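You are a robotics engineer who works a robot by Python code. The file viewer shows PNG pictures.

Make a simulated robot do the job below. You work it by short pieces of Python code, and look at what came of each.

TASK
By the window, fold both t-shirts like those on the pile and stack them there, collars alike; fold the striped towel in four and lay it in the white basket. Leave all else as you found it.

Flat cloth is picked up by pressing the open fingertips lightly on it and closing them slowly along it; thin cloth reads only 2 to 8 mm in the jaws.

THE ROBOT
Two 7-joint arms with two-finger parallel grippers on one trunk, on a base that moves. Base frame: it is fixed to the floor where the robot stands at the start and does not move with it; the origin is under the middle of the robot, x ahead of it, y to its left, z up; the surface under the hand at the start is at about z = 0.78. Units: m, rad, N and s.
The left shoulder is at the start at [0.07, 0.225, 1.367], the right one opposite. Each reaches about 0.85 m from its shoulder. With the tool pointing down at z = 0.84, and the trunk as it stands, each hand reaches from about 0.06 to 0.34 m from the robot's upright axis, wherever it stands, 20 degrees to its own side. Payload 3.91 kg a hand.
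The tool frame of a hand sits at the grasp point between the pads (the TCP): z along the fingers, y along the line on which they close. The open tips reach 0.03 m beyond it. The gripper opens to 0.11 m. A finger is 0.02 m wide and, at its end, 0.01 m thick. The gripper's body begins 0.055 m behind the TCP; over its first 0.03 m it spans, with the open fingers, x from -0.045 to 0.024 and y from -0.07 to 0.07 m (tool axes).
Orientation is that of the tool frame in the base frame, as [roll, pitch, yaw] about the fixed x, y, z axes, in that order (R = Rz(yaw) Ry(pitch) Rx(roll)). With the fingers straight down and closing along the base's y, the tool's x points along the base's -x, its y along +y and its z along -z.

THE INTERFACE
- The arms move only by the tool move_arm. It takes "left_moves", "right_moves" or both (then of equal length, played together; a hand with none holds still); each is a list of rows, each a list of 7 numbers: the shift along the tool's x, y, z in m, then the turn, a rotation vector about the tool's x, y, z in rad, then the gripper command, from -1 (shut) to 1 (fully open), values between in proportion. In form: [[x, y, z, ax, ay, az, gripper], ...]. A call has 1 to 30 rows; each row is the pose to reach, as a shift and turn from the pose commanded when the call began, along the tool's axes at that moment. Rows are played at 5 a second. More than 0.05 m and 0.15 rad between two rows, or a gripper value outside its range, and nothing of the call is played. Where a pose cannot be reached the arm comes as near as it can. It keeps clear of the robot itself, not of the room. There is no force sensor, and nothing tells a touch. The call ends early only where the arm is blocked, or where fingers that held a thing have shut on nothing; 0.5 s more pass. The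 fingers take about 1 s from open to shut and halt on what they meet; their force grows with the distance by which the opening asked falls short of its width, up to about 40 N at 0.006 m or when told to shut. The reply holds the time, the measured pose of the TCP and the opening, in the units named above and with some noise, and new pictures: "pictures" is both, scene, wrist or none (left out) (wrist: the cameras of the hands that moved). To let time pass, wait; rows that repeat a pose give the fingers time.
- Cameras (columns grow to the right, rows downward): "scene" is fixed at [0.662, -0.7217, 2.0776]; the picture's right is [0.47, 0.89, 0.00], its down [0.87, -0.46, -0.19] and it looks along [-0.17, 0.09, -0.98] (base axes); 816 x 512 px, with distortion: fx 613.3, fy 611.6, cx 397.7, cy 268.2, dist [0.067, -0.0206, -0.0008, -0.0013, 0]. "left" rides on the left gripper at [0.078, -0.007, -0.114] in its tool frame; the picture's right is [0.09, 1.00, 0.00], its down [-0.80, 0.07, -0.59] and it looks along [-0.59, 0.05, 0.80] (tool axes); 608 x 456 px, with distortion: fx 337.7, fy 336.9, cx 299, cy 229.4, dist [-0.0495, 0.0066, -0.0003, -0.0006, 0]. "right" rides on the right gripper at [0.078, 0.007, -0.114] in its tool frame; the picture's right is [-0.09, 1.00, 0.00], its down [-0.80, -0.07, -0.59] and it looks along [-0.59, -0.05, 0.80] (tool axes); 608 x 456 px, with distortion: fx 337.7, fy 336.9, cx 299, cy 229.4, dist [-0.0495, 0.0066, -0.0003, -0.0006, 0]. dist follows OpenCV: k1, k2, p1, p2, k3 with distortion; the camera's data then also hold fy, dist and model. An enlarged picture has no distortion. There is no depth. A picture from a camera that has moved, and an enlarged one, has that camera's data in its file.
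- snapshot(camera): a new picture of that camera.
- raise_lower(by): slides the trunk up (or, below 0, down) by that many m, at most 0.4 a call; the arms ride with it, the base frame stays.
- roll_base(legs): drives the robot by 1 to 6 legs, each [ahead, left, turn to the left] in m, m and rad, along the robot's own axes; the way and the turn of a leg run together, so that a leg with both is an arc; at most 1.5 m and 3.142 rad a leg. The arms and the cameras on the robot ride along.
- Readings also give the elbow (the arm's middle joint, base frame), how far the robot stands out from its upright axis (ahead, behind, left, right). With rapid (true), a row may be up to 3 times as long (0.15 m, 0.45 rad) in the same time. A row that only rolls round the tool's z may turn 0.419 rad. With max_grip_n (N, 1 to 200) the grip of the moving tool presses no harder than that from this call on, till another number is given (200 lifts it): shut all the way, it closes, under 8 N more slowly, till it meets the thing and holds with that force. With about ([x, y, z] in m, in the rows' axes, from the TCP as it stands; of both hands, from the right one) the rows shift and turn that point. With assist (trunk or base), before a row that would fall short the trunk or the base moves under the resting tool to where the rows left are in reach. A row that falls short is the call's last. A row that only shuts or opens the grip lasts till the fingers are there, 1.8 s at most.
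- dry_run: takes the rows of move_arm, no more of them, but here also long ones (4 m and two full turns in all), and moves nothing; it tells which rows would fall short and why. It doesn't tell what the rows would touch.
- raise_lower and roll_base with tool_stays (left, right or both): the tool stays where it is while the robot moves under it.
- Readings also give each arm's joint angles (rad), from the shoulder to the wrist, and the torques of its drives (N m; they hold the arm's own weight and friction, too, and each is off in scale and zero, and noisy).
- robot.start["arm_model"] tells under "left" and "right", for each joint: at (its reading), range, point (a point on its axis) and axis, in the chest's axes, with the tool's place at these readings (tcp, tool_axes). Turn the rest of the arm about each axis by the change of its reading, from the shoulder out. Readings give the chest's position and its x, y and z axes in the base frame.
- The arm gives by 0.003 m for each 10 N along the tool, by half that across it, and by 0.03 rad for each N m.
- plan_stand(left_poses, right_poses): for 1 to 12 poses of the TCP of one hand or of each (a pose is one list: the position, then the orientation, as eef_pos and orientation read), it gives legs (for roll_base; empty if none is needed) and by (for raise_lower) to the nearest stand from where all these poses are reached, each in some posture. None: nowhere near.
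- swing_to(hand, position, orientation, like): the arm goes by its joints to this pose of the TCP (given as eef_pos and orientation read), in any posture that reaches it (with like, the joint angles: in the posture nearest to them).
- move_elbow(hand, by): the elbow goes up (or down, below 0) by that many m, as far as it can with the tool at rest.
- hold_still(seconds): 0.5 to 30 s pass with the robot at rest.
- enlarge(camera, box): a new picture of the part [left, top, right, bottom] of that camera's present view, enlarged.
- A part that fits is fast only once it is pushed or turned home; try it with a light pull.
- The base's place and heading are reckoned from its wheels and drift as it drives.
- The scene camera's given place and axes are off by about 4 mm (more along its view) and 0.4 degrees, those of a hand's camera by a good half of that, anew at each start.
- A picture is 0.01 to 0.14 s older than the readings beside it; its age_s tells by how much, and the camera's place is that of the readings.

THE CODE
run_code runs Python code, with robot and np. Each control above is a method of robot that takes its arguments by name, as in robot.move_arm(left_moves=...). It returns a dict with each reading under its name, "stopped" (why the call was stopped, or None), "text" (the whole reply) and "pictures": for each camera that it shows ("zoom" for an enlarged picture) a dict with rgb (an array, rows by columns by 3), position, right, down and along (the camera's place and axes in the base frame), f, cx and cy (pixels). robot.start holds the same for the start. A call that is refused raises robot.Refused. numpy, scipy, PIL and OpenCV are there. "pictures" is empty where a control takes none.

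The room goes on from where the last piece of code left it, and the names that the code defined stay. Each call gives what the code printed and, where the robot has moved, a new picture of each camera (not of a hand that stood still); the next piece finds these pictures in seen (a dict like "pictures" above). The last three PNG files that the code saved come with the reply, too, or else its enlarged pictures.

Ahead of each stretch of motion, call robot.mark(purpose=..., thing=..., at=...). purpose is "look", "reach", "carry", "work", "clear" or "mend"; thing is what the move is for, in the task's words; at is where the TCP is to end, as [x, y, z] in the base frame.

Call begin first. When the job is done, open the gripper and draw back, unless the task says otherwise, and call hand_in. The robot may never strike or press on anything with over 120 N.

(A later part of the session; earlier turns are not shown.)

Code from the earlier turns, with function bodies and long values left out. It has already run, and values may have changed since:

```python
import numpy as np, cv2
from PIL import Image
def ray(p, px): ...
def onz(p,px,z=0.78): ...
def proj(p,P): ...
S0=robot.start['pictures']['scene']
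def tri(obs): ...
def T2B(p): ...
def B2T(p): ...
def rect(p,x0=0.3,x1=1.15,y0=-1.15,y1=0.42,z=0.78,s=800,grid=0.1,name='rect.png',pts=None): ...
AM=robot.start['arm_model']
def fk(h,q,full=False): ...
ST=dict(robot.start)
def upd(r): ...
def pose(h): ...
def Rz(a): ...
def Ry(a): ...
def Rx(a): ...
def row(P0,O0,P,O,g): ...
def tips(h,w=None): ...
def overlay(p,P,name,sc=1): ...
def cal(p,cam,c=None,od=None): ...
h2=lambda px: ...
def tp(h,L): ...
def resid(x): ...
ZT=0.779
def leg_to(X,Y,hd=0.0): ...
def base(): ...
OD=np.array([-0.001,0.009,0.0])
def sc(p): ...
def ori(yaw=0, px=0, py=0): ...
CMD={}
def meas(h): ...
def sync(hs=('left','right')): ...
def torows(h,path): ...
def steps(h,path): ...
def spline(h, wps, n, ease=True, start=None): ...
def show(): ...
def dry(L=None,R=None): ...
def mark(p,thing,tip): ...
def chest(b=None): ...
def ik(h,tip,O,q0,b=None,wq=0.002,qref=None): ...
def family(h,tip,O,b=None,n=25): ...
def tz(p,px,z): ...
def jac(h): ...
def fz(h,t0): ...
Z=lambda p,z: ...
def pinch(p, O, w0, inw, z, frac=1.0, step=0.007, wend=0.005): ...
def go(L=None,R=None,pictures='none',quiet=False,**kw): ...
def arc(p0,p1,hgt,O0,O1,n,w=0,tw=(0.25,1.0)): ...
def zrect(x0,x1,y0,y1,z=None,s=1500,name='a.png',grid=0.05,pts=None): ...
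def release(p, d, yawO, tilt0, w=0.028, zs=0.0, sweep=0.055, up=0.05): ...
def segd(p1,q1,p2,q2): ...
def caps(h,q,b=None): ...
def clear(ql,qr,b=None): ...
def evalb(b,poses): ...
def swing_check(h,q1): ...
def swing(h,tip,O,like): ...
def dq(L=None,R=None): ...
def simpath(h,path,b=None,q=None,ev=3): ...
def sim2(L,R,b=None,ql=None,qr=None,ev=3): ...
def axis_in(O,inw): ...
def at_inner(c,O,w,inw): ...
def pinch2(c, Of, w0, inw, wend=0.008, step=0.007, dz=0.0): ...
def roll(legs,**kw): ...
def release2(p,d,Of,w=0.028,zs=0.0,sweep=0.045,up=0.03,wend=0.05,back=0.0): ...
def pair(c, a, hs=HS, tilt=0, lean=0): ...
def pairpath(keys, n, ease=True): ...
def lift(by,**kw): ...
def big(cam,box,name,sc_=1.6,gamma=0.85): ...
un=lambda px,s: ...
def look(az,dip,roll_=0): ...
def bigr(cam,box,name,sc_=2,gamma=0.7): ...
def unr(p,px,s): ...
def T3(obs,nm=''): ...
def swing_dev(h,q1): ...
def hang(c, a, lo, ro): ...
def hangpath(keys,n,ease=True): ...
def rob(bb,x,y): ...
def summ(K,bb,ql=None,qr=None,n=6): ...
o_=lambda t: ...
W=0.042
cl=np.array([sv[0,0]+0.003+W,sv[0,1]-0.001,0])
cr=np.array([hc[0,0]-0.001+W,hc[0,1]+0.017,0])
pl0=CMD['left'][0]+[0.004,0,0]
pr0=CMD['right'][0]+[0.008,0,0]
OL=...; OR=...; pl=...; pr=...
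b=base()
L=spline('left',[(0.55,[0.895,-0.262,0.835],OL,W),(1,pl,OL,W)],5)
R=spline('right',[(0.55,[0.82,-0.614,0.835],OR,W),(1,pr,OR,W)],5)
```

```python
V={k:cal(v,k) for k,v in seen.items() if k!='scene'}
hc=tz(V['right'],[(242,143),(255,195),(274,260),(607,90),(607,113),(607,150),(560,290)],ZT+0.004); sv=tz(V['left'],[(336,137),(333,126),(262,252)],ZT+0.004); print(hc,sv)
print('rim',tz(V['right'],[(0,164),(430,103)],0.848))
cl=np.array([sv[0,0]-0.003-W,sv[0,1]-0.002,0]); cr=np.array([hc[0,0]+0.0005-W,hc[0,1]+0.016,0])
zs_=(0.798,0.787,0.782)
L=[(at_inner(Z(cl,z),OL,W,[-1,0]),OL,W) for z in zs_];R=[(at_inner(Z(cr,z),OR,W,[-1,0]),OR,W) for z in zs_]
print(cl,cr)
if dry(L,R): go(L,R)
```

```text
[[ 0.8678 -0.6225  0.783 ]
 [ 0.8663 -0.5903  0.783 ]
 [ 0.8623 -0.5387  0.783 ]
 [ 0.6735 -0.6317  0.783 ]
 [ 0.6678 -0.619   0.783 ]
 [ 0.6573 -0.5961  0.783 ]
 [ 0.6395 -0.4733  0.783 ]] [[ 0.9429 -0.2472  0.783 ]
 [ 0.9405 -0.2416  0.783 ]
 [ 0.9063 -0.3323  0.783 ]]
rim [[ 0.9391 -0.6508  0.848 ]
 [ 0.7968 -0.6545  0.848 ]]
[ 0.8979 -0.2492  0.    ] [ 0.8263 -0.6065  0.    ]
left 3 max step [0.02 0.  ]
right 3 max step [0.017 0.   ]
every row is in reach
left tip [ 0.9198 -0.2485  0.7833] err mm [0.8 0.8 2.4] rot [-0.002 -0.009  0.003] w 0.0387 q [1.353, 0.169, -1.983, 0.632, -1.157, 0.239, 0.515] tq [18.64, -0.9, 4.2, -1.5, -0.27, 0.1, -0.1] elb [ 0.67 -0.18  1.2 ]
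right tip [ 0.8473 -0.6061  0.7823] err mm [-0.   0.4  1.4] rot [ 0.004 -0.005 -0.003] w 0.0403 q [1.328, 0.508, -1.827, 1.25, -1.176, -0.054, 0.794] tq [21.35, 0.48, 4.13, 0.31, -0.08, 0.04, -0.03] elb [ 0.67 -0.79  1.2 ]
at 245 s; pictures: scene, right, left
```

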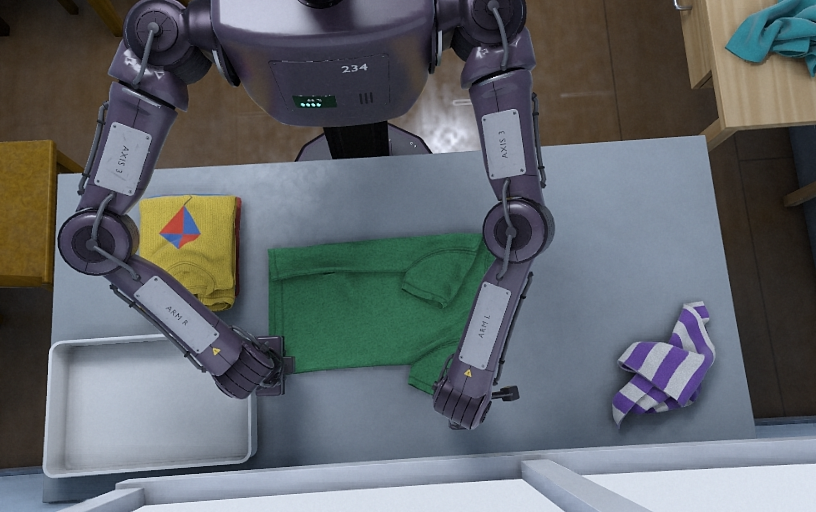

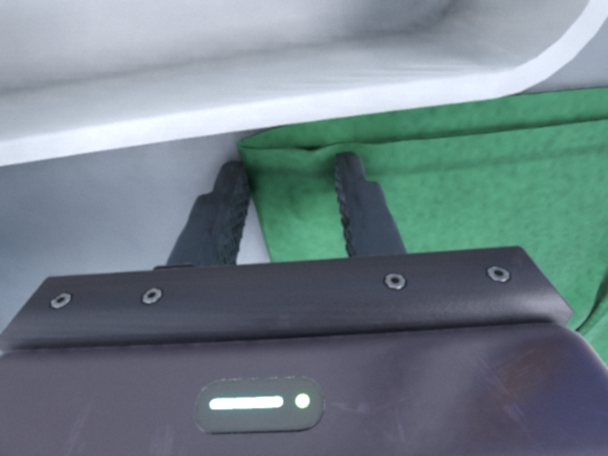

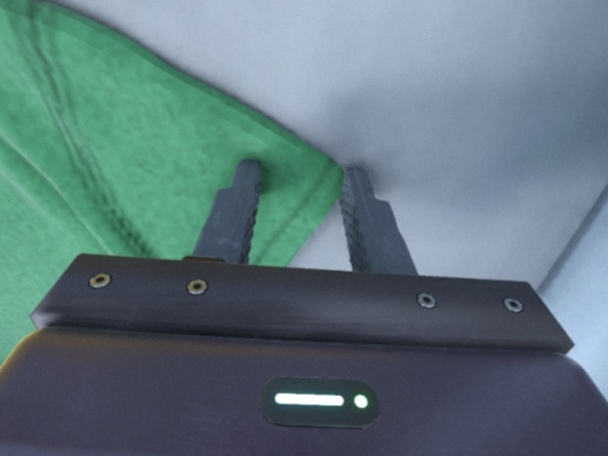

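```python
OD+=[-0.004,0.007,0.018]
go(pinch2(Z(cl,0.7815),lambda u:OL,W,[-1,0],wend=0.005),pinch2(Z(cr,0.7808),lambda u:OR,W,[-1,0],wend=0.005))
if min(ST['left_grip_width'],ST['right_grip_width'])>0.002:
    L=arc(Z(CMD['left'][0],0.783),[0.651,cl[1]-0.010,0.800],0.095,OL,ori(-90,px=27),17)
    R=arc(Z(CMD['right'][0],0.783),[0.745,cr[1]-0.003,0.795],0.03,OR,ori(90,px=27),17)
    if dry(L,R):
        mark('work','green t-shirt',L[-1][0]); go(L,R)
        p=zrect(0.5,0.9,-0.72,-0.08,s=1800)
```

```text
left tip [ 0.8995 -0.2482  0.7829] err mm [-1.   1.1  1.6] rot [-0.002 -0.005  0.003] w 0.0035 q [1.363, 0.271, -1.937, 0.824, -1.157, 0.154, 0.578] tq [19.21, -0.55, 5.13, -2.1, -0.28, 0.02, -0.17] elb [ 0.67 -0.15  1.2 ]
right tip [ 0.8289 -0.6064  0.7825] err mm [0.1 0.1 1.9] rot [-0.002 -0.005  0.001] w 0.004 q [1.321, 0.55, -1.822, 1.342, -1.182, -0.093, 0.834] tq [19.46, 0.87, 4.19, 1.0, -0.22, 0.12, 0.0] elb [ 0.66 -0.8   1.2 ]
left 17 max step [0.026 0.048]
right 17 max step [0.01  0.048]
every row is in reach
left tip [ 0.6511 -0.2595  0.8004] err mm [ 0.1 -0.3  0.4] rot [-0.004 -0.003 -0.001] w 0.0035 q [1.278, 0.997, -2.241, 2.271, -0.389, -1.042, 0.661] tq [8.49, 0.7, 5.2, 3.71, 0.54, -0.28, -0.13] elb [0.54 0.03 1.2 ]
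right tip [ 0.7445 -0.6092  0.7954] err mm [-0.5  0.3  0.4] rot [-0.002  0.002 -0.005] w 0.004 q [1.243, 0.908, -1.998, 2.063, -0.698, -0.892, 0.888] tq [14.47, 1.35, 4.1, 3.37, 0.34, -0.31, -0.05] elb [ 0.6  -0.89  1.2 ]
at 251 s; pictures: scene, right, left, a.png
```

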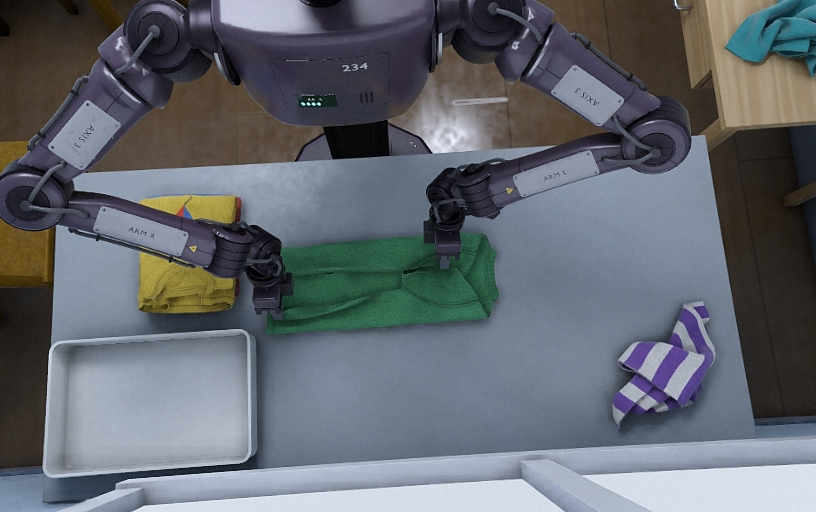

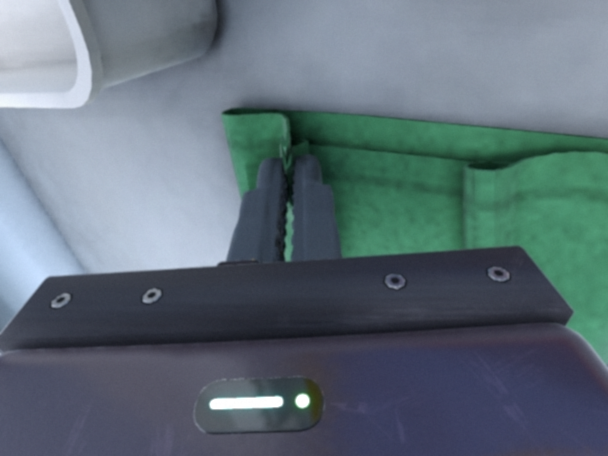

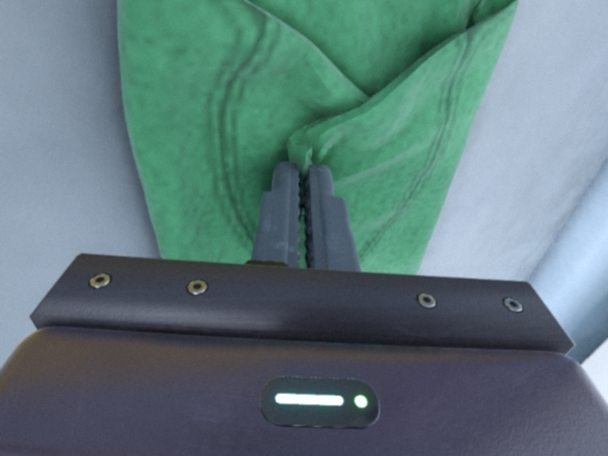

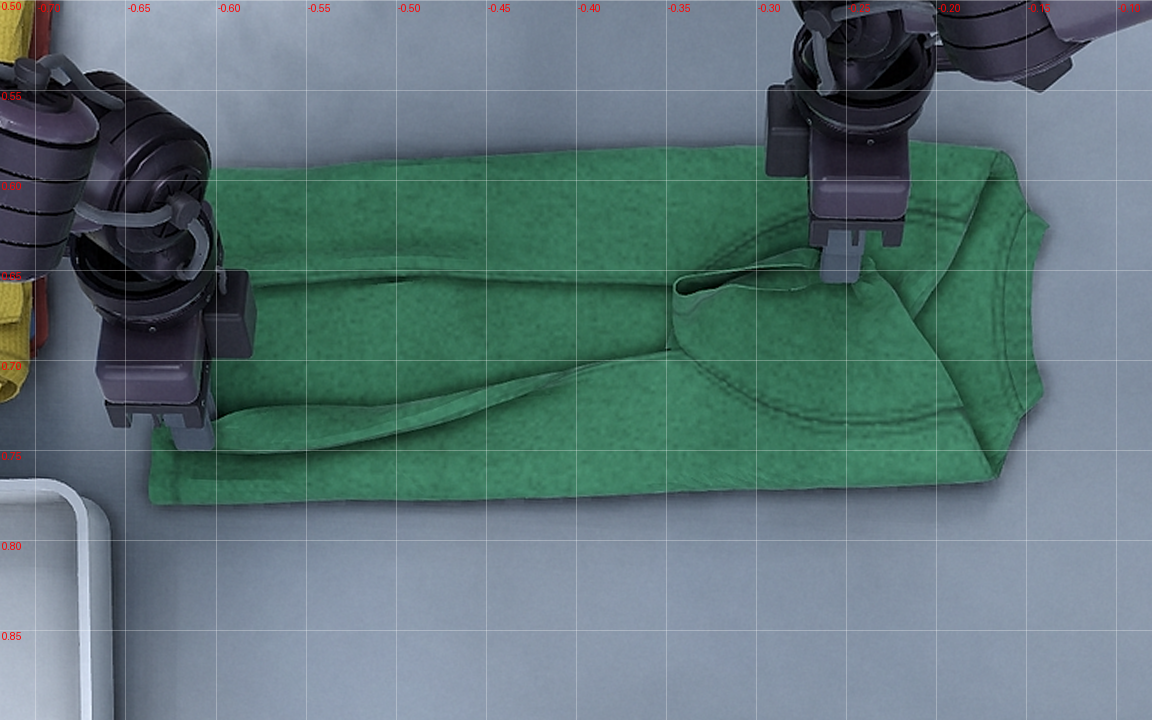

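```python
print(base(), CMD)
print(OD)
```

```text
[ 0.3256 -0.4442  2.4847  1.2665] {'left': [array([ 0.651 , -0.2592,  0.8   ]), array([[-0.   ,  0.891,  0.454],
       [ 1.   ,  0.   ,  0.   ],
       [-0.   ,  0.454, -0.891]]), 0], 'right': [array([ 0.745 , -0.6095,  0.795 ]), array([[-0.   , -0.891,  0.454],
       [-1.   ,  0.   , -0.   ],
       [-0.   , -0.454, -0.891]]), 0]}
[-0.0025  0.0245  0.018 ]
at 251 s; pictures: none, as the robot has not moved
```

```python
L=release(CMD['left'][0],[-1,0],-90,27,zs=-0.002,sweep=0.05);R=release(CMD['right'][0],[-1,0],90,27,zs=-0.002,sweep=0.042)
print(dry(L,R))
for a in L: print(a[0].round(3),a[2])
mark('clear','green t-shirt',L[-1][0])
go(L,R)
```

```text
left 9 max step [0.029 0.094]
right 9 max step [0.029 0.094]
every row is in reach
True
[ 0.651 -0.259  0.8  ] 0.012
[ 0.648 -0.259  0.8  ] 0.02
[ 0.644 -0.259  0.799] 0.028
[ 0.639 -0.259  0.798] 0.028
[ 0.624 -0.259  0.798] 0.028
[ 0.608 -0.259  0.799] 0.028
[ 0.589 -0.259  0.804] 0.028
[ 0.571 -0.259  0.823] 0.034
[ 0.556 -0.259  0.848] 0.04
left tip [ 0.5563 -0.2587  0.8483] err mm [0.3 0.5 0.3] rot [-0.003 -0.002  0.001] w 0.0405 q [1.321, 0.955, -1.93, 2.417, -1.283, -0.517, 1.374] tq [8.59, -0.01, 4.88, 2.81, -0.06, -0.13, -0.11] elb [0.56 0.02 1.21]
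right tip [ 0.6585 -0.6097  0.8432] err mm [ 0.5 -0.2  0.2] rot [-0.002 -0.006 -0.005] w 0.0395 q [1.36, 0.887, -1.84, 2.162, -1.276, -0.36, 1.285] tq [14.54, 0.63, 4.15, 2.74, -0.08, 0.0, 0.01] elb [ 0.61 -0.88  1.22]
at 256 s; pictures: scene, right, left
```

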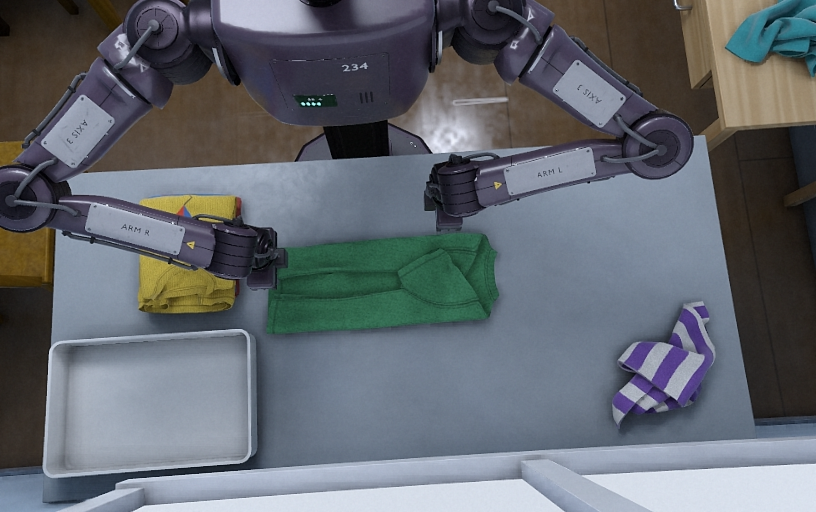

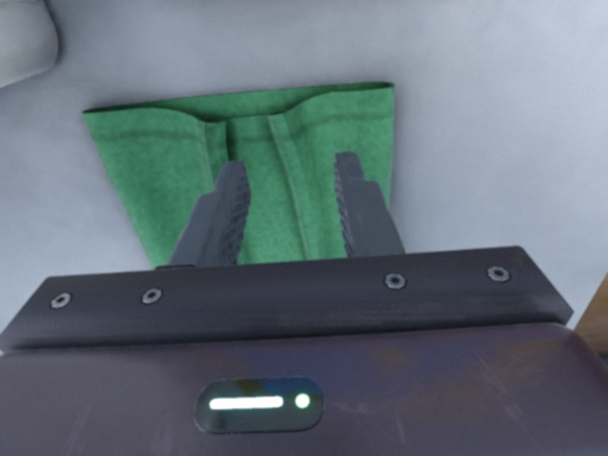

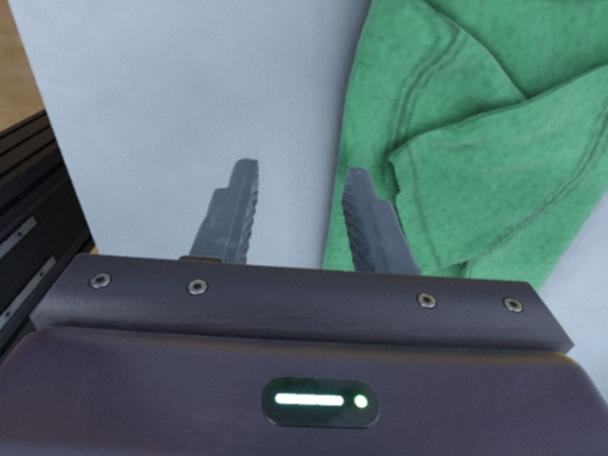

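```python
p=zrect(0.52,0.86,-0.70,-0.08,s=1900)
pr=cal(seen['right'],'right')
for px in [(83,112),(393,82),(226,121),(268,115),(205,122),(285,114),(150,260),(388,235)]:
    print(px,tz(pr,px,0.783).round(4))
big('scene',[120,180,280,330],'b.png',1.4)
```

```text
(83, 112) [[ 0.7825 -0.6334  0.783 ]]
(393, 82) [[ 0.5985 -0.6323  0.783 ]]
(226, 121) [[ 0.6976 -0.6188  0.783 ]]
(268, 115) [[ 0.6718 -0.6199  0.783 ]]
(205, 122) [[ 0.7104 -0.6195  0.783 ]]
(285, 114) [[ 0.6616 -0.6196  0.783 ]]
(150, 260) [[ 0.7835 -0.5139  0.783 ]]
(388, 235) [[ 0.5948 -0.5218  0.783 ]]
at 256 s; pictures: a.png, b.png
```

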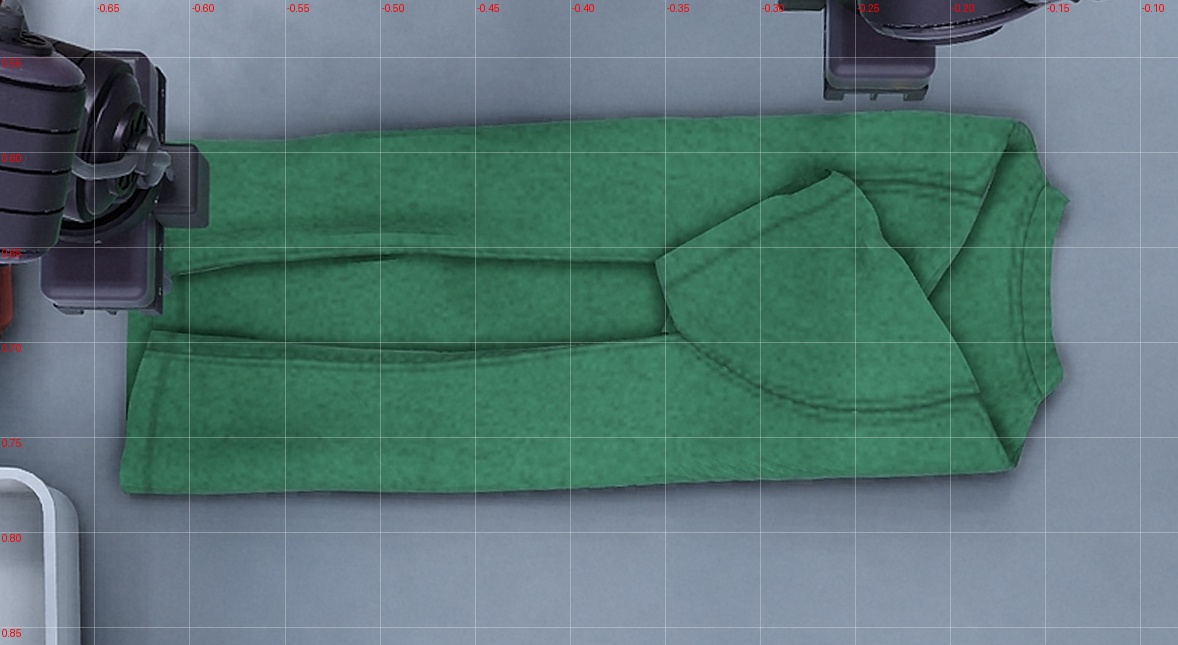

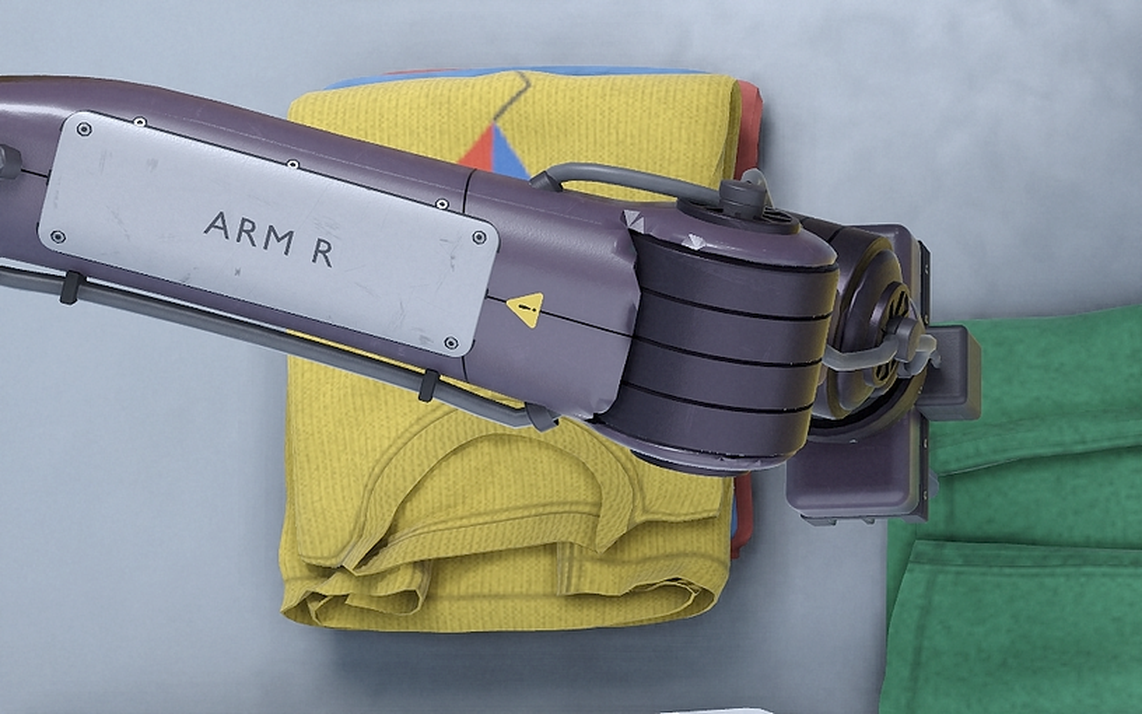

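```python
p=zrect(0.72,0.88,-0.78,-0.60,z=0.85,s=4000,grid=0.02)
Image.open('a.png').save('a1.png')
pz=big('right',[0,0,160,120],'b.png',1.2)
print(pz['rgb'].shape)
for z in (0.84,0.85,0.86):
    print(z,[tz(pr,px,z).round(3).tolist() for px in [(43,0),(55,25),(58,48),(52,65),(25,78),(0,87)]])
```

```text
(454, 608, 3)
0.84 [[[0.741, -0.688, 0.84]], [[0.74, -0.68, 0.84]], [[0.743, -0.672, 0.84]], [[0.749, -0.667, 0.84]], [[0.762, -0.663, 0.84]], [[0.775, -0.661, 0.84]]]
0.85 [[[0.734, -0.688, 0.85]], [[0.734, -0.68, 0.85]], [[0.736, -0.673, 0.85]], [[0.742, -0.668, 0.85]], [[0.755, -0.665, 0.85]], [[0.766, -0.663, 0.85]]]
0.86 [[[0.728, -0.688, 0.86]], [[0.727, -0.68, 0.86]], [[0.73, -0.674, 0.86]], [[0.735, -0.669, 0.86]], [[0.747, -0.666, 0.86]], [[0.758, -0.664, 0.86]]]
at 256 s; pictures: a.png, a1.png, b.png
```

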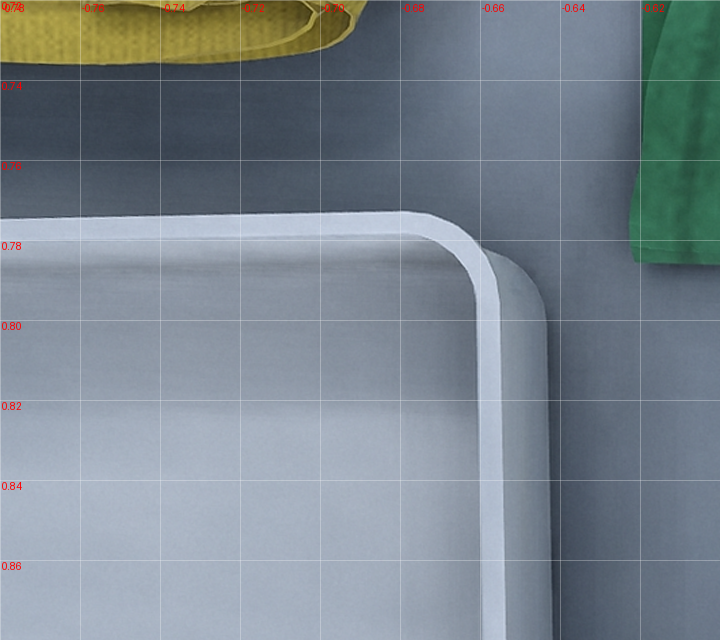

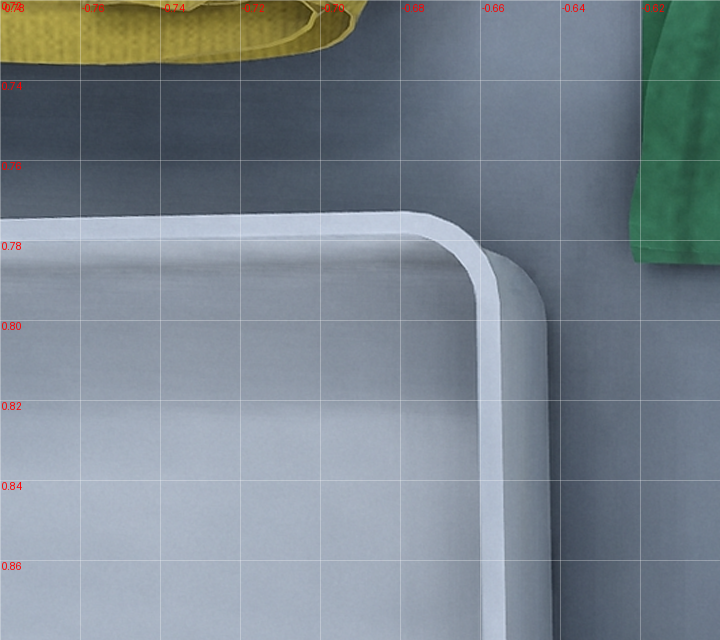

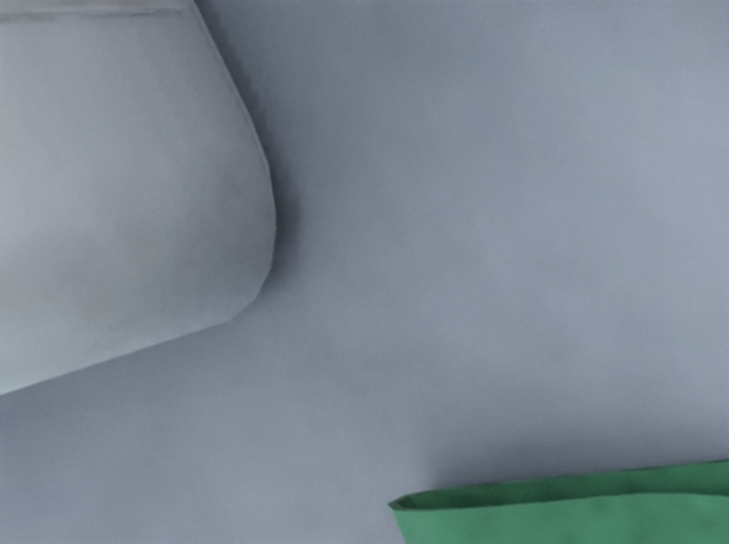

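```python
b0=base(); b1=np.array([0.305,-0.448,-20,1.32])
def ride(tip,O,b0,b1):
    Rr=Rz(b1[2]-b0[2]); p=Rr@(np.array(tip)-[b0[0],b0[1],b0[3]])+[b1[0],b1[1],b1[3]]; return p,Rr@O
l0=list(ride(*CMD['left'][:2],b0,b1))+[0.04]; r0=[CMD['right'][0]+[0,0,0.053],CMD['right'][1],0.04]
print(l0[0],r0[0])
OL=lambda t: ori(-180,px=5,py=t); OR=lambda t: ori(0,px=7,py=t)
W=0.048
L=spline('left',[(0.5,[0.72,-0.45,0.89],ori(-150,px=3,py=3),W),(1,[0.752,-0.607,0.825],OL(6),W)],18,start=l0)
R=spline('right',[(0.5,[0.612,-0.612,0.875],ori(35,px=4,py=3),W),(1,[0.612,-0.607,0.825],OR(6),W)],18,start=r0)
qr=ik('right',r0[0],r0[1],np.array(ST['right_joint angles']),b1)[0]
ql,qr=sim2(L,R,b1,None,qr,ev=2)
sim2([(np.array([0.752,-0.60,0.782]),OL(9),0)],[(np.array([0.612,-0.60,0.782]),OR(9),0)],b1,ql,qr)
```

```text
[ 0.5886 -0.3652  0.9008] [ 0.658  -0.6095  0.896 ]
[ 1.33  0.92 -1.92  2.37 -1.3  -0.48  1.32] e0.000 [ 1.37  0.36 -1.79  1.78 -1.31 -0.24  1.13] e0.000 clr 0.124
[ 1.37  0.88 -1.9   2.28 -1.3  -0.42  1.16] e0.000 [ 1.35  0.4  -1.78  1.83 -1.31 -0.27  1.31] e0.000 clr 0.105
[ 1.4   0.82 -1.88  2.16 -1.3  -0.36  0.97] e0.000 [ 1.31  0.44 -1.76  1.88 -1.3  -0.32  1.52] e0.000 clr 0.090
[ 1.42  0.73 -1.88  2.03 -1.3  -0.31  0.77] e0.000 [ 1.27  0.48 -1.75  1.93 -1.29 -0.38  1.76] e0.000 clr 0.081
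[ 1.43  0.61 -1.89  1.91 -1.29 -0.28  0.59] e0.000 [ 1.22  0.51 -1.74  1.94 -1.27 -0.44  1.99] e0.000 clr 0.071
[ 1.43  0.48 -1.9   1.76 -1.28 -0.25  0.44] e0.000 [ 1.18  0.53 -1.73  1.93 -1.24 -0.47  2.11] e0.000 clr 0.057
[ 1.42  0.33 -1.92  1.58 -1.26 -0.21  0.3 ] e0.000 [ 1.14  0.54 -1.72  1.92 -1.19 -0.5   2.21] e0.000 clr 0.045
[ 1.39  0.17 -1.95  1.4  -1.24 -0.18  0.16] e0.000 [ 1.1   0.55 -1.72  1.9  -1.15 -0.53  2.29] e0.000 clr 0.042
[ 1.37  0.03 -1.98  1.21 -1.21 -0.13  0.04] e0.000 [ 1.06  0.56 -1.72  1.88 -1.11 -0.56  2.35] e0.000 clr 0.039
[ 1.35 -0.03 -2.    1.13 -1.2  -0.11 -0.01] e0.000 [ 1.05  0.56 -1.72  1.87 -1.09 -0.57  2.37] e0.000 clr 0.035
[ 1.26 -0.12 -2.07  0.94 -1.17 -0.09 -0.07] e0.000 [ 0.98  0.56 -1.77  1.76 -0.9  -0.54  2.21] e0.000 clr 0.039
at 256 s; pictures: none, as the robot has not moved
```

```python
mark('reach','green t-shirt',[0.752,-0.607,0.825])
lift(1.32-base()[3])
roll([leg_to(0.305,-0.448,-20)],tool_stays='right')
L=spline('left',[(0.5,[0.72,-0.46,0.89],ori(-150,px=3,py=3),W),(1,[0.750,-0.600,0.835],OL(6),W)],17)
R=spline('right',[(0.5,[0.612,-0.608,0.875],ori(35,px=4,py=3),W),(1,[0.610,-0.600,0.835],OR(6),W)],17)
if dry(L,R) and 'every row' in dq(L,R): go(L,R)
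```

```text
stopped None base [ 0.3256 -0.4442  2.4847  1.3186]
stopped None base [  0.3025  -0.4483 -20.0898   1.3207]
left tip [ 0.5902 -0.3642  0.9009] err mm [0. 0. 0.] rot [0. 0. 0.] w 0.0405 q [1.328, 0.953, -1.941, 2.417, -1.276, -0.518, 1.374] tq [9.29, 0.74, 5.03, 3.04, 0.0, -0.14, -0.13] elb [ 0.7  -0.11  1.27]
right tip [ 0.659  -0.6082  0.8956] err mm [0. 0. 0.] rot [0. 0. 0.] w 0.0395 q [1.384, 0.321, -1.794, 1.751, -1.325, -0.23, 1.073] tq [18.97, 0.14, 5.1, 2.0, -0.1, -0.07, -0.01] elb [ 0.53 -0.86  1.26]
left 17 max step [0.022 0.095]
right 17 max step [0.008 0.137]
every row is in reach
left tip [ 0.7489 -0.6007  0.8354] err mm [-1.1 -0.7  0.4] rot [ 0.004  0.003 -0.   ] w 0.0475 q [1.401, 0.014, -2.023, 1.232, -1.197, -0.099, 0.044] tq [18.19, -1.36, 6.82, -0.42, -0.26, -0.19, -0.11] elb [ 0.72 -0.38  1.26]
right tip [ 0.6091 -0.6013  0.8348] err mm [-0.9 -1.3 -0.2] rot [-0.     0.     0.004] w 0.0485 q [1.141, 0.522, -1.805, 1.906, -1.077, -0.539, 2.468] tq [16.26, 0.04, 4.61, 4.0, 0.24, 0.01, -0.02] elb [ 0.47 -0.89  1.2 ]
at 265 s; pictures: scene, right, left
```

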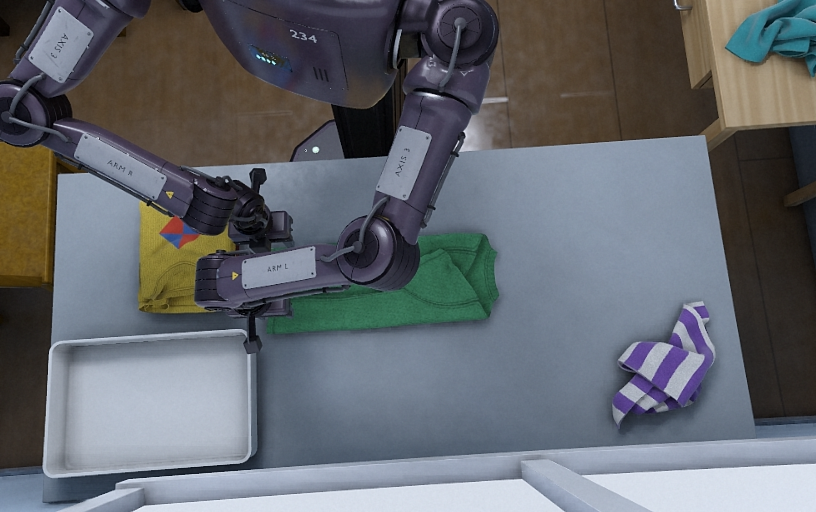

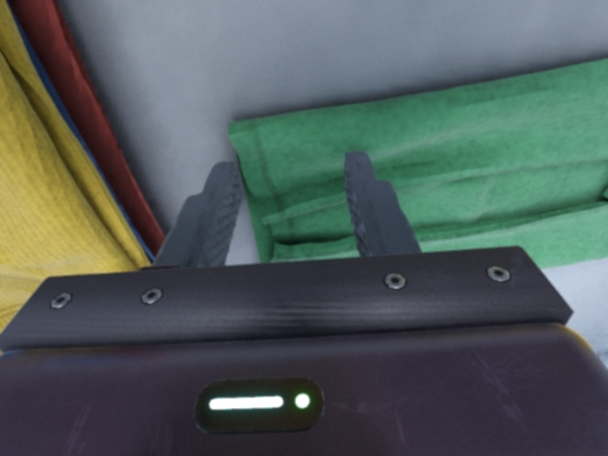

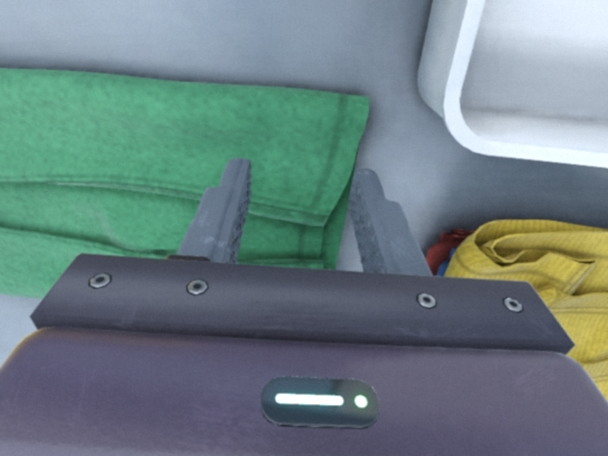

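```python
pl=cal(seen['left'],'left'); pr=cal(seen['right'],'right')
for px in [(369,96),(362,135),(355,165),(340,245),(0,68)]: print('L',px,tz(pl,px,0.784).round(4))
for px in [(229,123),(236,155),(260,255),(608,58)]: print('R',px,tz(pr,px,0.784).round(4))
# rim height by matching the outer rim edge
ps=sc(S0)
for z in (0.83,0.84,0.85,0.86,0.87):
    print(z,[tz(pl,px,z).round(3)[0].tolist() for px in [(467,0),(444,100),(452,135),(478,153),(608,168)]])
print('pile',[tz(pr,px,0.785).round(3)[0].tolist() for px in [(52,0),(100,100),(165,235)]])
rect(pl,0.68,0.84,-0.72,-0.54,z=0.784,s=3500,grid=0.02,name='a.png');rect(pr,0.55,0.71,-0.72,-0.54,z=0.784,s=3500,grid=0.02,name='b.png')
```

```text
L (369, 96) [[ 0.783  -0.6302  0.784 ]]
L (362, 135) [[ 0.7611 -0.6305  0.784 ]]
L (355, 165) [[ 0.7424 -0.6299  0.784 ]]
L (340, 245) [[ 0.6827 -0.6305  0.784 ]]
L (0, 68) [[ 0.7756 -0.4097  0.784 ]]
R (229, 123) [[ 0.603  -0.6313  0.784 ]]
R (236, 155) [[ 0.6238 -0.6314  0.784 ]]
R (260, 255) [[ 0.7145 -0.6304  0.784 ]]
R (608, 58) [[ 0.5884 -0.4072  0.784 ]]
0.83 [[0.829, -0.654, 0.83], [0.793, -0.656, 0.83], [0.779, -0.664, 0.83], [0.772, -0.678, 0.83], [0.774, -0.738, 0.83]]
0.84 [[0.828, -0.651, 0.84], [0.794, -0.653, 0.84], [0.781, -0.66, 0.84], [0.775, -0.674, 0.84], [0.777, -0.73, 0.84]]
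0.85 [[0.827, -0.648, 0.85], [0.795, -0.65, 0.85], [0.783, -0.657, 0.85], [0.778, -0.669, 0.85], [0.78, -0.721, 0.85]]
0.86 [[0.826, -0.645, 0.86], [0.797, -0.647, 0.86], [0.786, -0.653, 0.86], [0.781, -0.664, 0.86], [0.782, -0.713, 0.86]]
0.87 [[0.825, -0.642, 0.87], [0.798, -0.643, 0.87], [0.788, -0.649, 0.87], [0.783, -0.66, 0.87], [0.785, -0.704, 0.87]]
pile [[0.536, -0.695, 0.785], [0.581, -0.694, 0.785], [0.679, -0.693, 0.785]]
at 265 s; pictures: a.png, b.png
```

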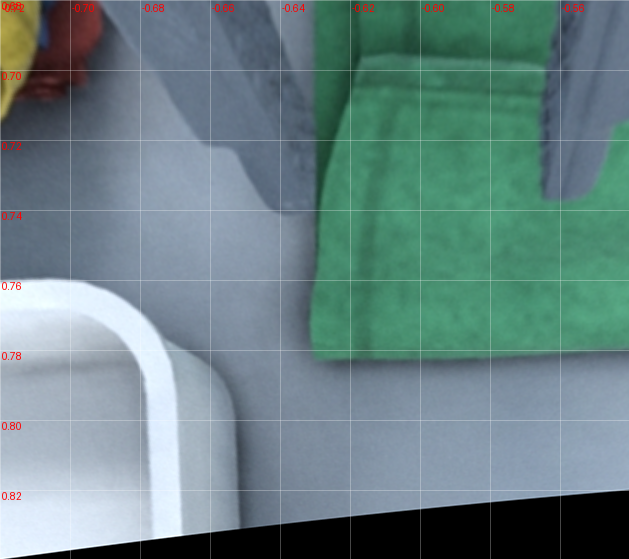

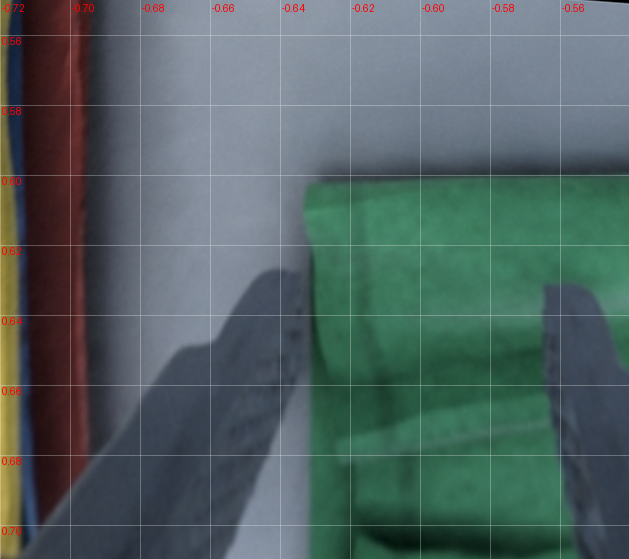

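```python
OL=lambda u: ori(-180,px=1,py=6+3*u); OR=lambda u: ori(0,px=3,py=6+3*u)
cL=np.array([0.757,-0.585,0.7842]); cR=np.array([0.613,-0.586,0.7842]); inw=[0,1]
tL=at_inner(cL,OL(0),W,inw); tR=at_inner(cR,OR(0),W,inw)
L=spline('left',[(0.6,tL+[0,0,0.014],OL(0),W),(1,tL,OL(0),W)],7)+pinch2(cL,OL,W,inw)
R=spline('right',[(0.6,tR+[0,0,0.014],OR(0),W),(1,tR,OR(0),W)],7)+pinch2(cR,OR,W,inw)
print(tL,tR,L[-1][0],R[-1][0])
t=dq(L,R); print(t)
if 'every row' in t:
    mark('reach','green t-shirt',L[-1][0]); go(L,R)
```

```text
[ 0.757  -0.6089  0.7817] [ 0.6131 -0.6099  0.7817] [ 0.757  -0.589   0.7836] [ 0.613  -0.59    0.7836]
every row is in reach
left tip [ 0.7555 -0.5892  0.7853] err mm [-1.5 -0.2  1.7] rot [ 0.006  0.005 -0.005] w 0.0053 q [1.288, -0.073, -2.086, 0.96, -1.168, 0.0, -0.108] tq [16.22, -2.0, 4.64, -1.87, -0.1, -0.31, -0.18] elb [ 0.7  -0.4   1.23]
right tip [ 0.6121 -0.5913  0.7836] err mm [-0.9 -1.3  0. ] rot [ 0.002 -0.004  0.004] w 0.0063 q [1.063, 0.466, -1.834, 1.712, -0.956, -0.447, 2.321] tq [16.28, -0.01, 4.12, 3.96, 0.16, 0.21, -0.03] elb [ 0.48 -0.88  1.18]
at 271 s; pictures: scene, right, left
```

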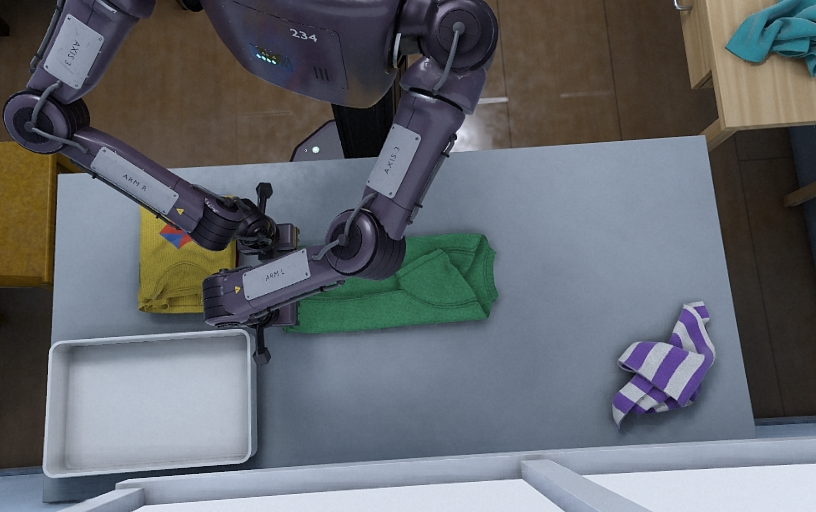

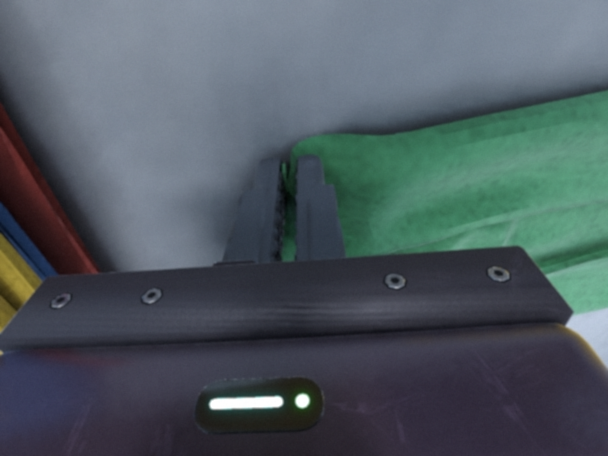

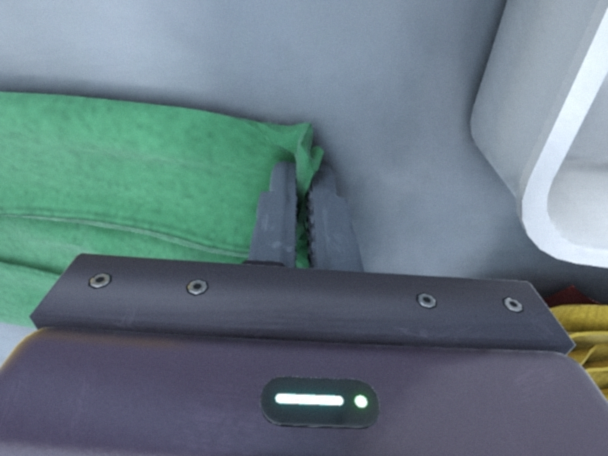

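```python
mark('work','green t-shirt',[0.744,-0.228,0.803])
L=spline('left',[(0.45,[0.757,-0.576,0.835],ori(-180,px=1,py=2),0),(1,[0.755,-0.530,0.878],ori(-180,px=1,py=-8),0)],9)
R=spline('right',[(0.45,[0.613,-0.577,0.835],ori(0,px=3,py=2),0),(1,[0.611,-0.531,0.878],ori(0,px=3,py=-8),0)],9)
t=dq(L,R); print(t)
if 'every row' in t:
    go(L,R)
    if min(meas_w:=[ST['left_gripper opening'] if 'left_gripper opening' in ST else 1])>0: pass
print([k for k in ST])
```

```text
every row is in reach
left tip [ 0.7541 -0.5296  0.8785] err mm [-0.9  0.4  0.5] rot [ 0.002 -0.002  0.   ] w 0.0045 q [1.499, 0.524, -1.983, 1.731, -0.997, -0.148, -0.047] tq [16.02, -1.05, 7.99, -0.06, 0.35, -0.11, -0.11] elb [ 0.74 -0.23  1.29]
right tip [ 0.6109 -0.5319  0.8779] err mm [-0.1 -0.9 -0.1] rot [0.002 0.003 0.004] w 0.006 q [1.353, -0.01, -1.894, 1.745, -1.428, -0.342, 3.014] tq [15.95, -0.69, 4.68, 1.6, -0.14, -0.08, -0.07] elb [ 0.57 -0.76  1.25]
['stopped', 'text', 'time_s', 'left_eef_pos', 'left_orientation', 'left_grip_width', 'left_joint angles', 'left_joint torques', 'left_elbow', 'right_eef_pos', 'right_orientation', 'right_grip_width', 'right_joint angles', 'right_joint torques', 'right_elbow', 'trunk travel left (down, up)', 'robot x, y, heading', 'stands out', 'chest position', 'chest axes', 'pictures', 'arm_model', "left joints allow a turn about the tool's z of", "right joints allow a turn about the tool's z of", 'left hand out of reach, approached as far as the arm can']
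at 274 s; pictures: scene, right, left
```

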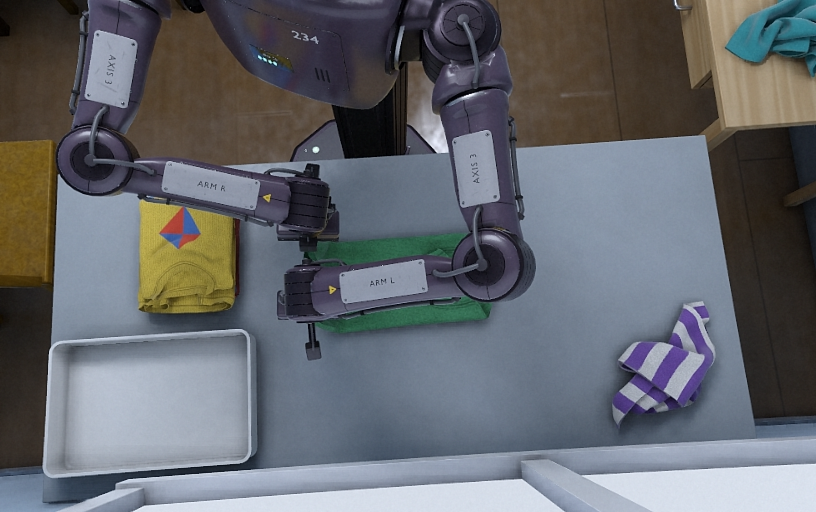

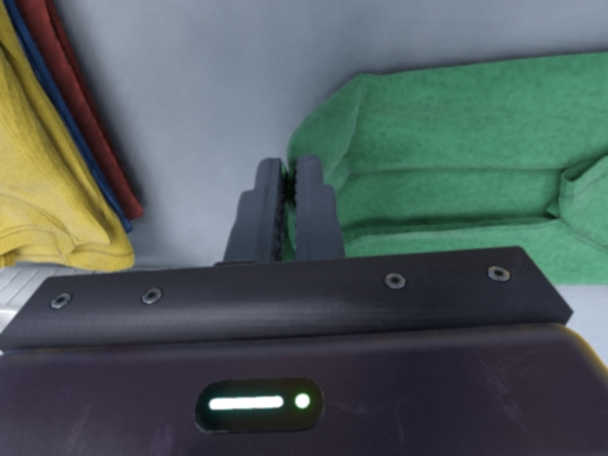

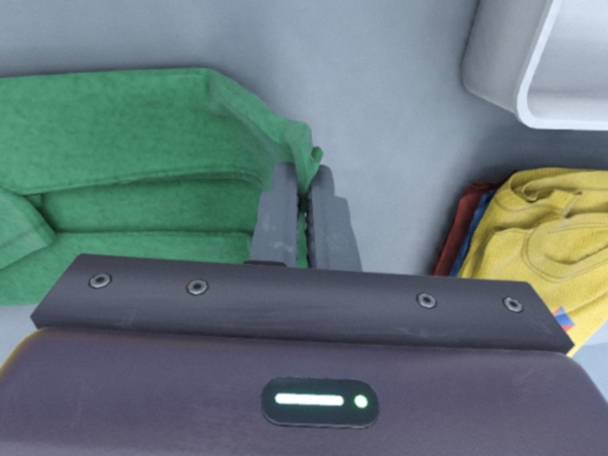

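```python
print(np.array(AM['right']['range']).T)
def laydown(off):
    off=np.array(off)
    L=spline('left',[(0.5,np.array([0.746,-0.240,0.835])-off,ori(-180,px=1,py=-17),0),(1,np.array([0.744,-0.228,0.803])-off,ori(-180,px=1,py=-22),0)],8)
    R=spline('right',[(0.5,np.array([0.602,-0.240,0.835])-off,ori(0,px=3,py=-12),0),(1,np.array([0.600,-0.228,0.803])-off,ori(0,px=3,py=-15),0)],8)
    return L,R
L,R=laydown([-0.008,0.27,0]); print(dq(L,R)); sim2(L,R,ev=2)
```

```text
[[-1.1519 -0.4014 -2.5656  0.0349 -1.4661 -2.0071 -3.002 ]
 [ 2.9671  2.5656  2.5656  2.5133  1.4661  2.0071  3.002 ]]
every row is in reach
[ 1.47  0.54 -1.99  1.71 -0.94 -0.15 -0.09] e0.000 [ 1.33 -0.04 -1.91  1.7  -1.42 -0.35  3.  ] e0.000 clr 0.042
[ 1.42  0.63 -2.03  1.73 -0.8  -0.18 -0.19] e0.000 [ 1.29 -0.12 -1.95  1.59 -1.41 -0.37  3.  ] e0.000 clr 0.044
[ 1.36  0.69 -2.06  1.73 -0.65 -0.18 -0.3 ] e0.000 [ 1.24 -0.2  -2.    1.48 -1.4  -0.38  2.99] e0.000 clr 0.045
[ 1.32  0.72 -2.08  1.71 -0.56 -0.17 -0.36] e0.000 [ 1.2  -0.25 -2.04  1.39 -1.39 -0.39  2.98] e0.000 clr 0.046
[ 1.3   0.73 -2.08  1.7  -0.53 -0.17 -0.38] e0.000 [ 1.19 -0.27 -2.05  1.37 -1.39 -0.39  2.98] e0.000 clr 0.046
at 278 s; pictures: scene
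```

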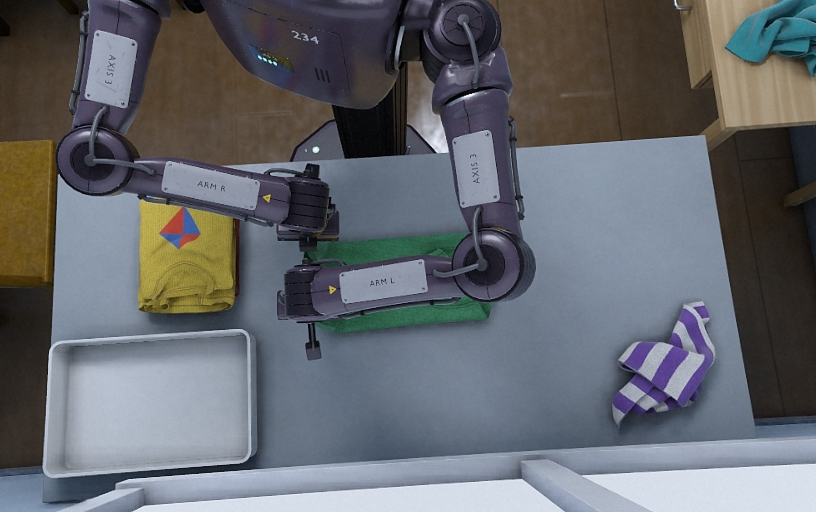

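```python
QREF={'left':np.array(ST['left_joint angles']),'right':np.array(ST['right_joint angles'])}
poses=[([0.747,-0.26,0.878],ori(-180,px=1,py=-8),[0.603,-0.26,0.878],ori(0,px=3,py=-8)),
       ([0.744,-0.228,0.803],ori(-180,px=1,py=-22),[0.600,-0.228,0.803],ori(0,px=3,py=-18)),
       ([0.744,-0.168,0.83],ori(-180),[0.600,-0.168,0.83],ori(0)),
       ([0.744,-0.185,0.785],ori(-180,py=-11),[0.600,-0.185,0.785],ori(0,py=-11)),
       ([0.744,-0.215,0.79],ori(-180,py=-18),[0.600,-0.215,0.79],ori(0,py=-18))]
for b in ([0.295,-0.178,-9,1.32],[0.295,-0.15,-14,1.32],[0.295,-0.13,-20,1.32],[0.28,-0.15,-10,1.32]):
    print(b)
    for e in evalb(np.array(b),poses): print('  e%.3f m %.2f %.2f clr %.3f'%e[:4],e[4].round(2),e[5].round(2))
```

```text
[0.295, -0.178, -9, 1.32]
  e0.020 m 0.45 0.00 clr 0.018 [ 1.48  0.23 -1.96  1.51 -1.01 -0.06 -0.14] [ 1.24  0.27 -1.79  1.84 -1.47 -0.44  3.  ]
  e0.020 m 0.51 0.00 clr 0.017 [ 1.31  0.46 -2.06  1.54 -0.59 -0.09 -0.41] [ 1.1  -0.07 -1.94  1.4  -1.47 -0.49  3.  ]
  e0.000 m 0.44 0.00 clr 0.026 [ 1.44  0.34 -2.07  1.53 -1.03 -0.1  -0.22] [ 1.19  0.03 -1.87  1.62 -1.28 -0.4   3.  ]
  e0.000 m 0.47 0.00 clr 0.025 [ 1.33  0.41 -2.1   1.49 -0.76 -0.1  -0.36] [ 1.11 -0.14 -1.97  1.36 -1.36 -0.41  3.  ]
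  e0.007 m 0.49 0.00 clr 0.017 [ 1.3   0.43 -2.07  1.49 -0.65 -0.08 -0.39] [ 1.1  -0.15 -1.97  1.31 -1.47 -0.42  3.  ]
[0.295, -0.15, -14, 1.32]
  e0.003 m 0.45 0.00 clr 0.030 [ 1.48  0.27 -1.96  1.52 -1.02 -0.08 -0.08] [ 1.29  0.22 -1.83  1.86 -1.47 -0.42  3.  ]
  e0.008 m 0.52 0.00 clr 0.028 [ 1.3   0.5  -2.05  1.56 -0.58 -0.13 -0.35] [ 1.14 -0.09 -1.98  1.45 -1.47 -0.48  3.  ]
  e0.000 m 0.43 0.06 clr 0.030 [ 1.43  0.38 -2.06  1.56 -1.03 -0.12 -0.15] [ 1.23  0.02 -1.92  1.63 -1.23 -0.35  2.94]
  e0.000 m 0.48 0.05 clr 0.030 [ 1.32  0.45 -2.09  1.51 -0.75 -0.13 -0.3 ] [ 1.16 -0.15 -2.03  1.39 -1.31 -0.37  2.96]
  e0.000 m 0.50 0.00 clr 0.029 [ 1.3   0.47 -2.06  1.52 -0.64 -0.11 -0.33] [ 1.17 -0.18 -2.06  1.36 -1.42 -0.36  3.  ]
[0.295, -0.13, -20, 1.32]
  e0.000 m 0.45 0.07 clr 0.039 [ 1.48  0.35 -1.95  1.57 -1.02 -0.1  -0.02] [ 1.38  0.15 -1.91  1.83 -1.39 -0.36  2.94]
  e0.000 m 0.51 0.02 clr 0.041 [ 1.3   0.59 -2.05  1.62 -0.56 -0.17 -0.3 ] [ 1.22 -0.17 -2.07  1.45 -1.41 -0.41  2.98]
  e0.000 m 0.44 0.15 clr 0.034 [ 1.43  0.46 -2.06  1.61 -1.03 -0.14 -0.08] [ 1.24 -0.03 -1.93  1.6  -1.23 -0.33  2.85]
  e0.000 m 0.48 0.13 clr 0.033 [ 1.32  0.54 -2.09  1.57 -0.74 -0.17 -0.24] [ 1.17 -0.2  -2.05  1.36 -1.3  -0.36  2.87]
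  e0.000 m 0.50 0.07 clr 0.032 [ 1.29  0.55 -2.06  1.57 -0.62 -0.16 -0.28] [ 1.18 -0.23 -2.08  1.33 -1.4  -0.36  2.91]
[0.28, -0.15, -10, 1.32]
  e0.004 m 0.45 0.00 clr 0.026 [ 1.48  0.16 -1.96  1.39 -1.02 -0.02 -0.16] [ 1.28  0.3  -1.81  1.86 -1.47 -0.42  3.  ]
  e0.008 m 0.53 0.00 clr 0.024 [ 1.3   0.39 -2.04  1.45 -0.61 -0.06 -0.38] [ 1.14 -0.02 -1.95  1.45 -1.47 -0.48  3.  ]
  e0.000 m 0.43 0.05 clr 0.027 [ 1.43  0.27 -2.06  1.43 -1.04 -0.06 -0.22] [ 1.25  0.08 -1.91  1.64 -1.22 -0.35  2.95]
  e0.000 m 0.48 0.04 clr 0.027 [ 1.32  0.34 -2.08  1.39 -0.77 -0.07 -0.34] [ 1.18 -0.09 -2.02  1.4  -1.3  -0.36  2.97]
  e0.000 m 0.51 0.00 clr 0.024 [ 1.3   0.36 -2.06  1.4  -0.67 -0.04 -0.37] [ 1.17 -0.11 -2.02  1.37 -1.42 -0.37  3.  ]
at 278 s; pictures: none, as the robot has not moved
```

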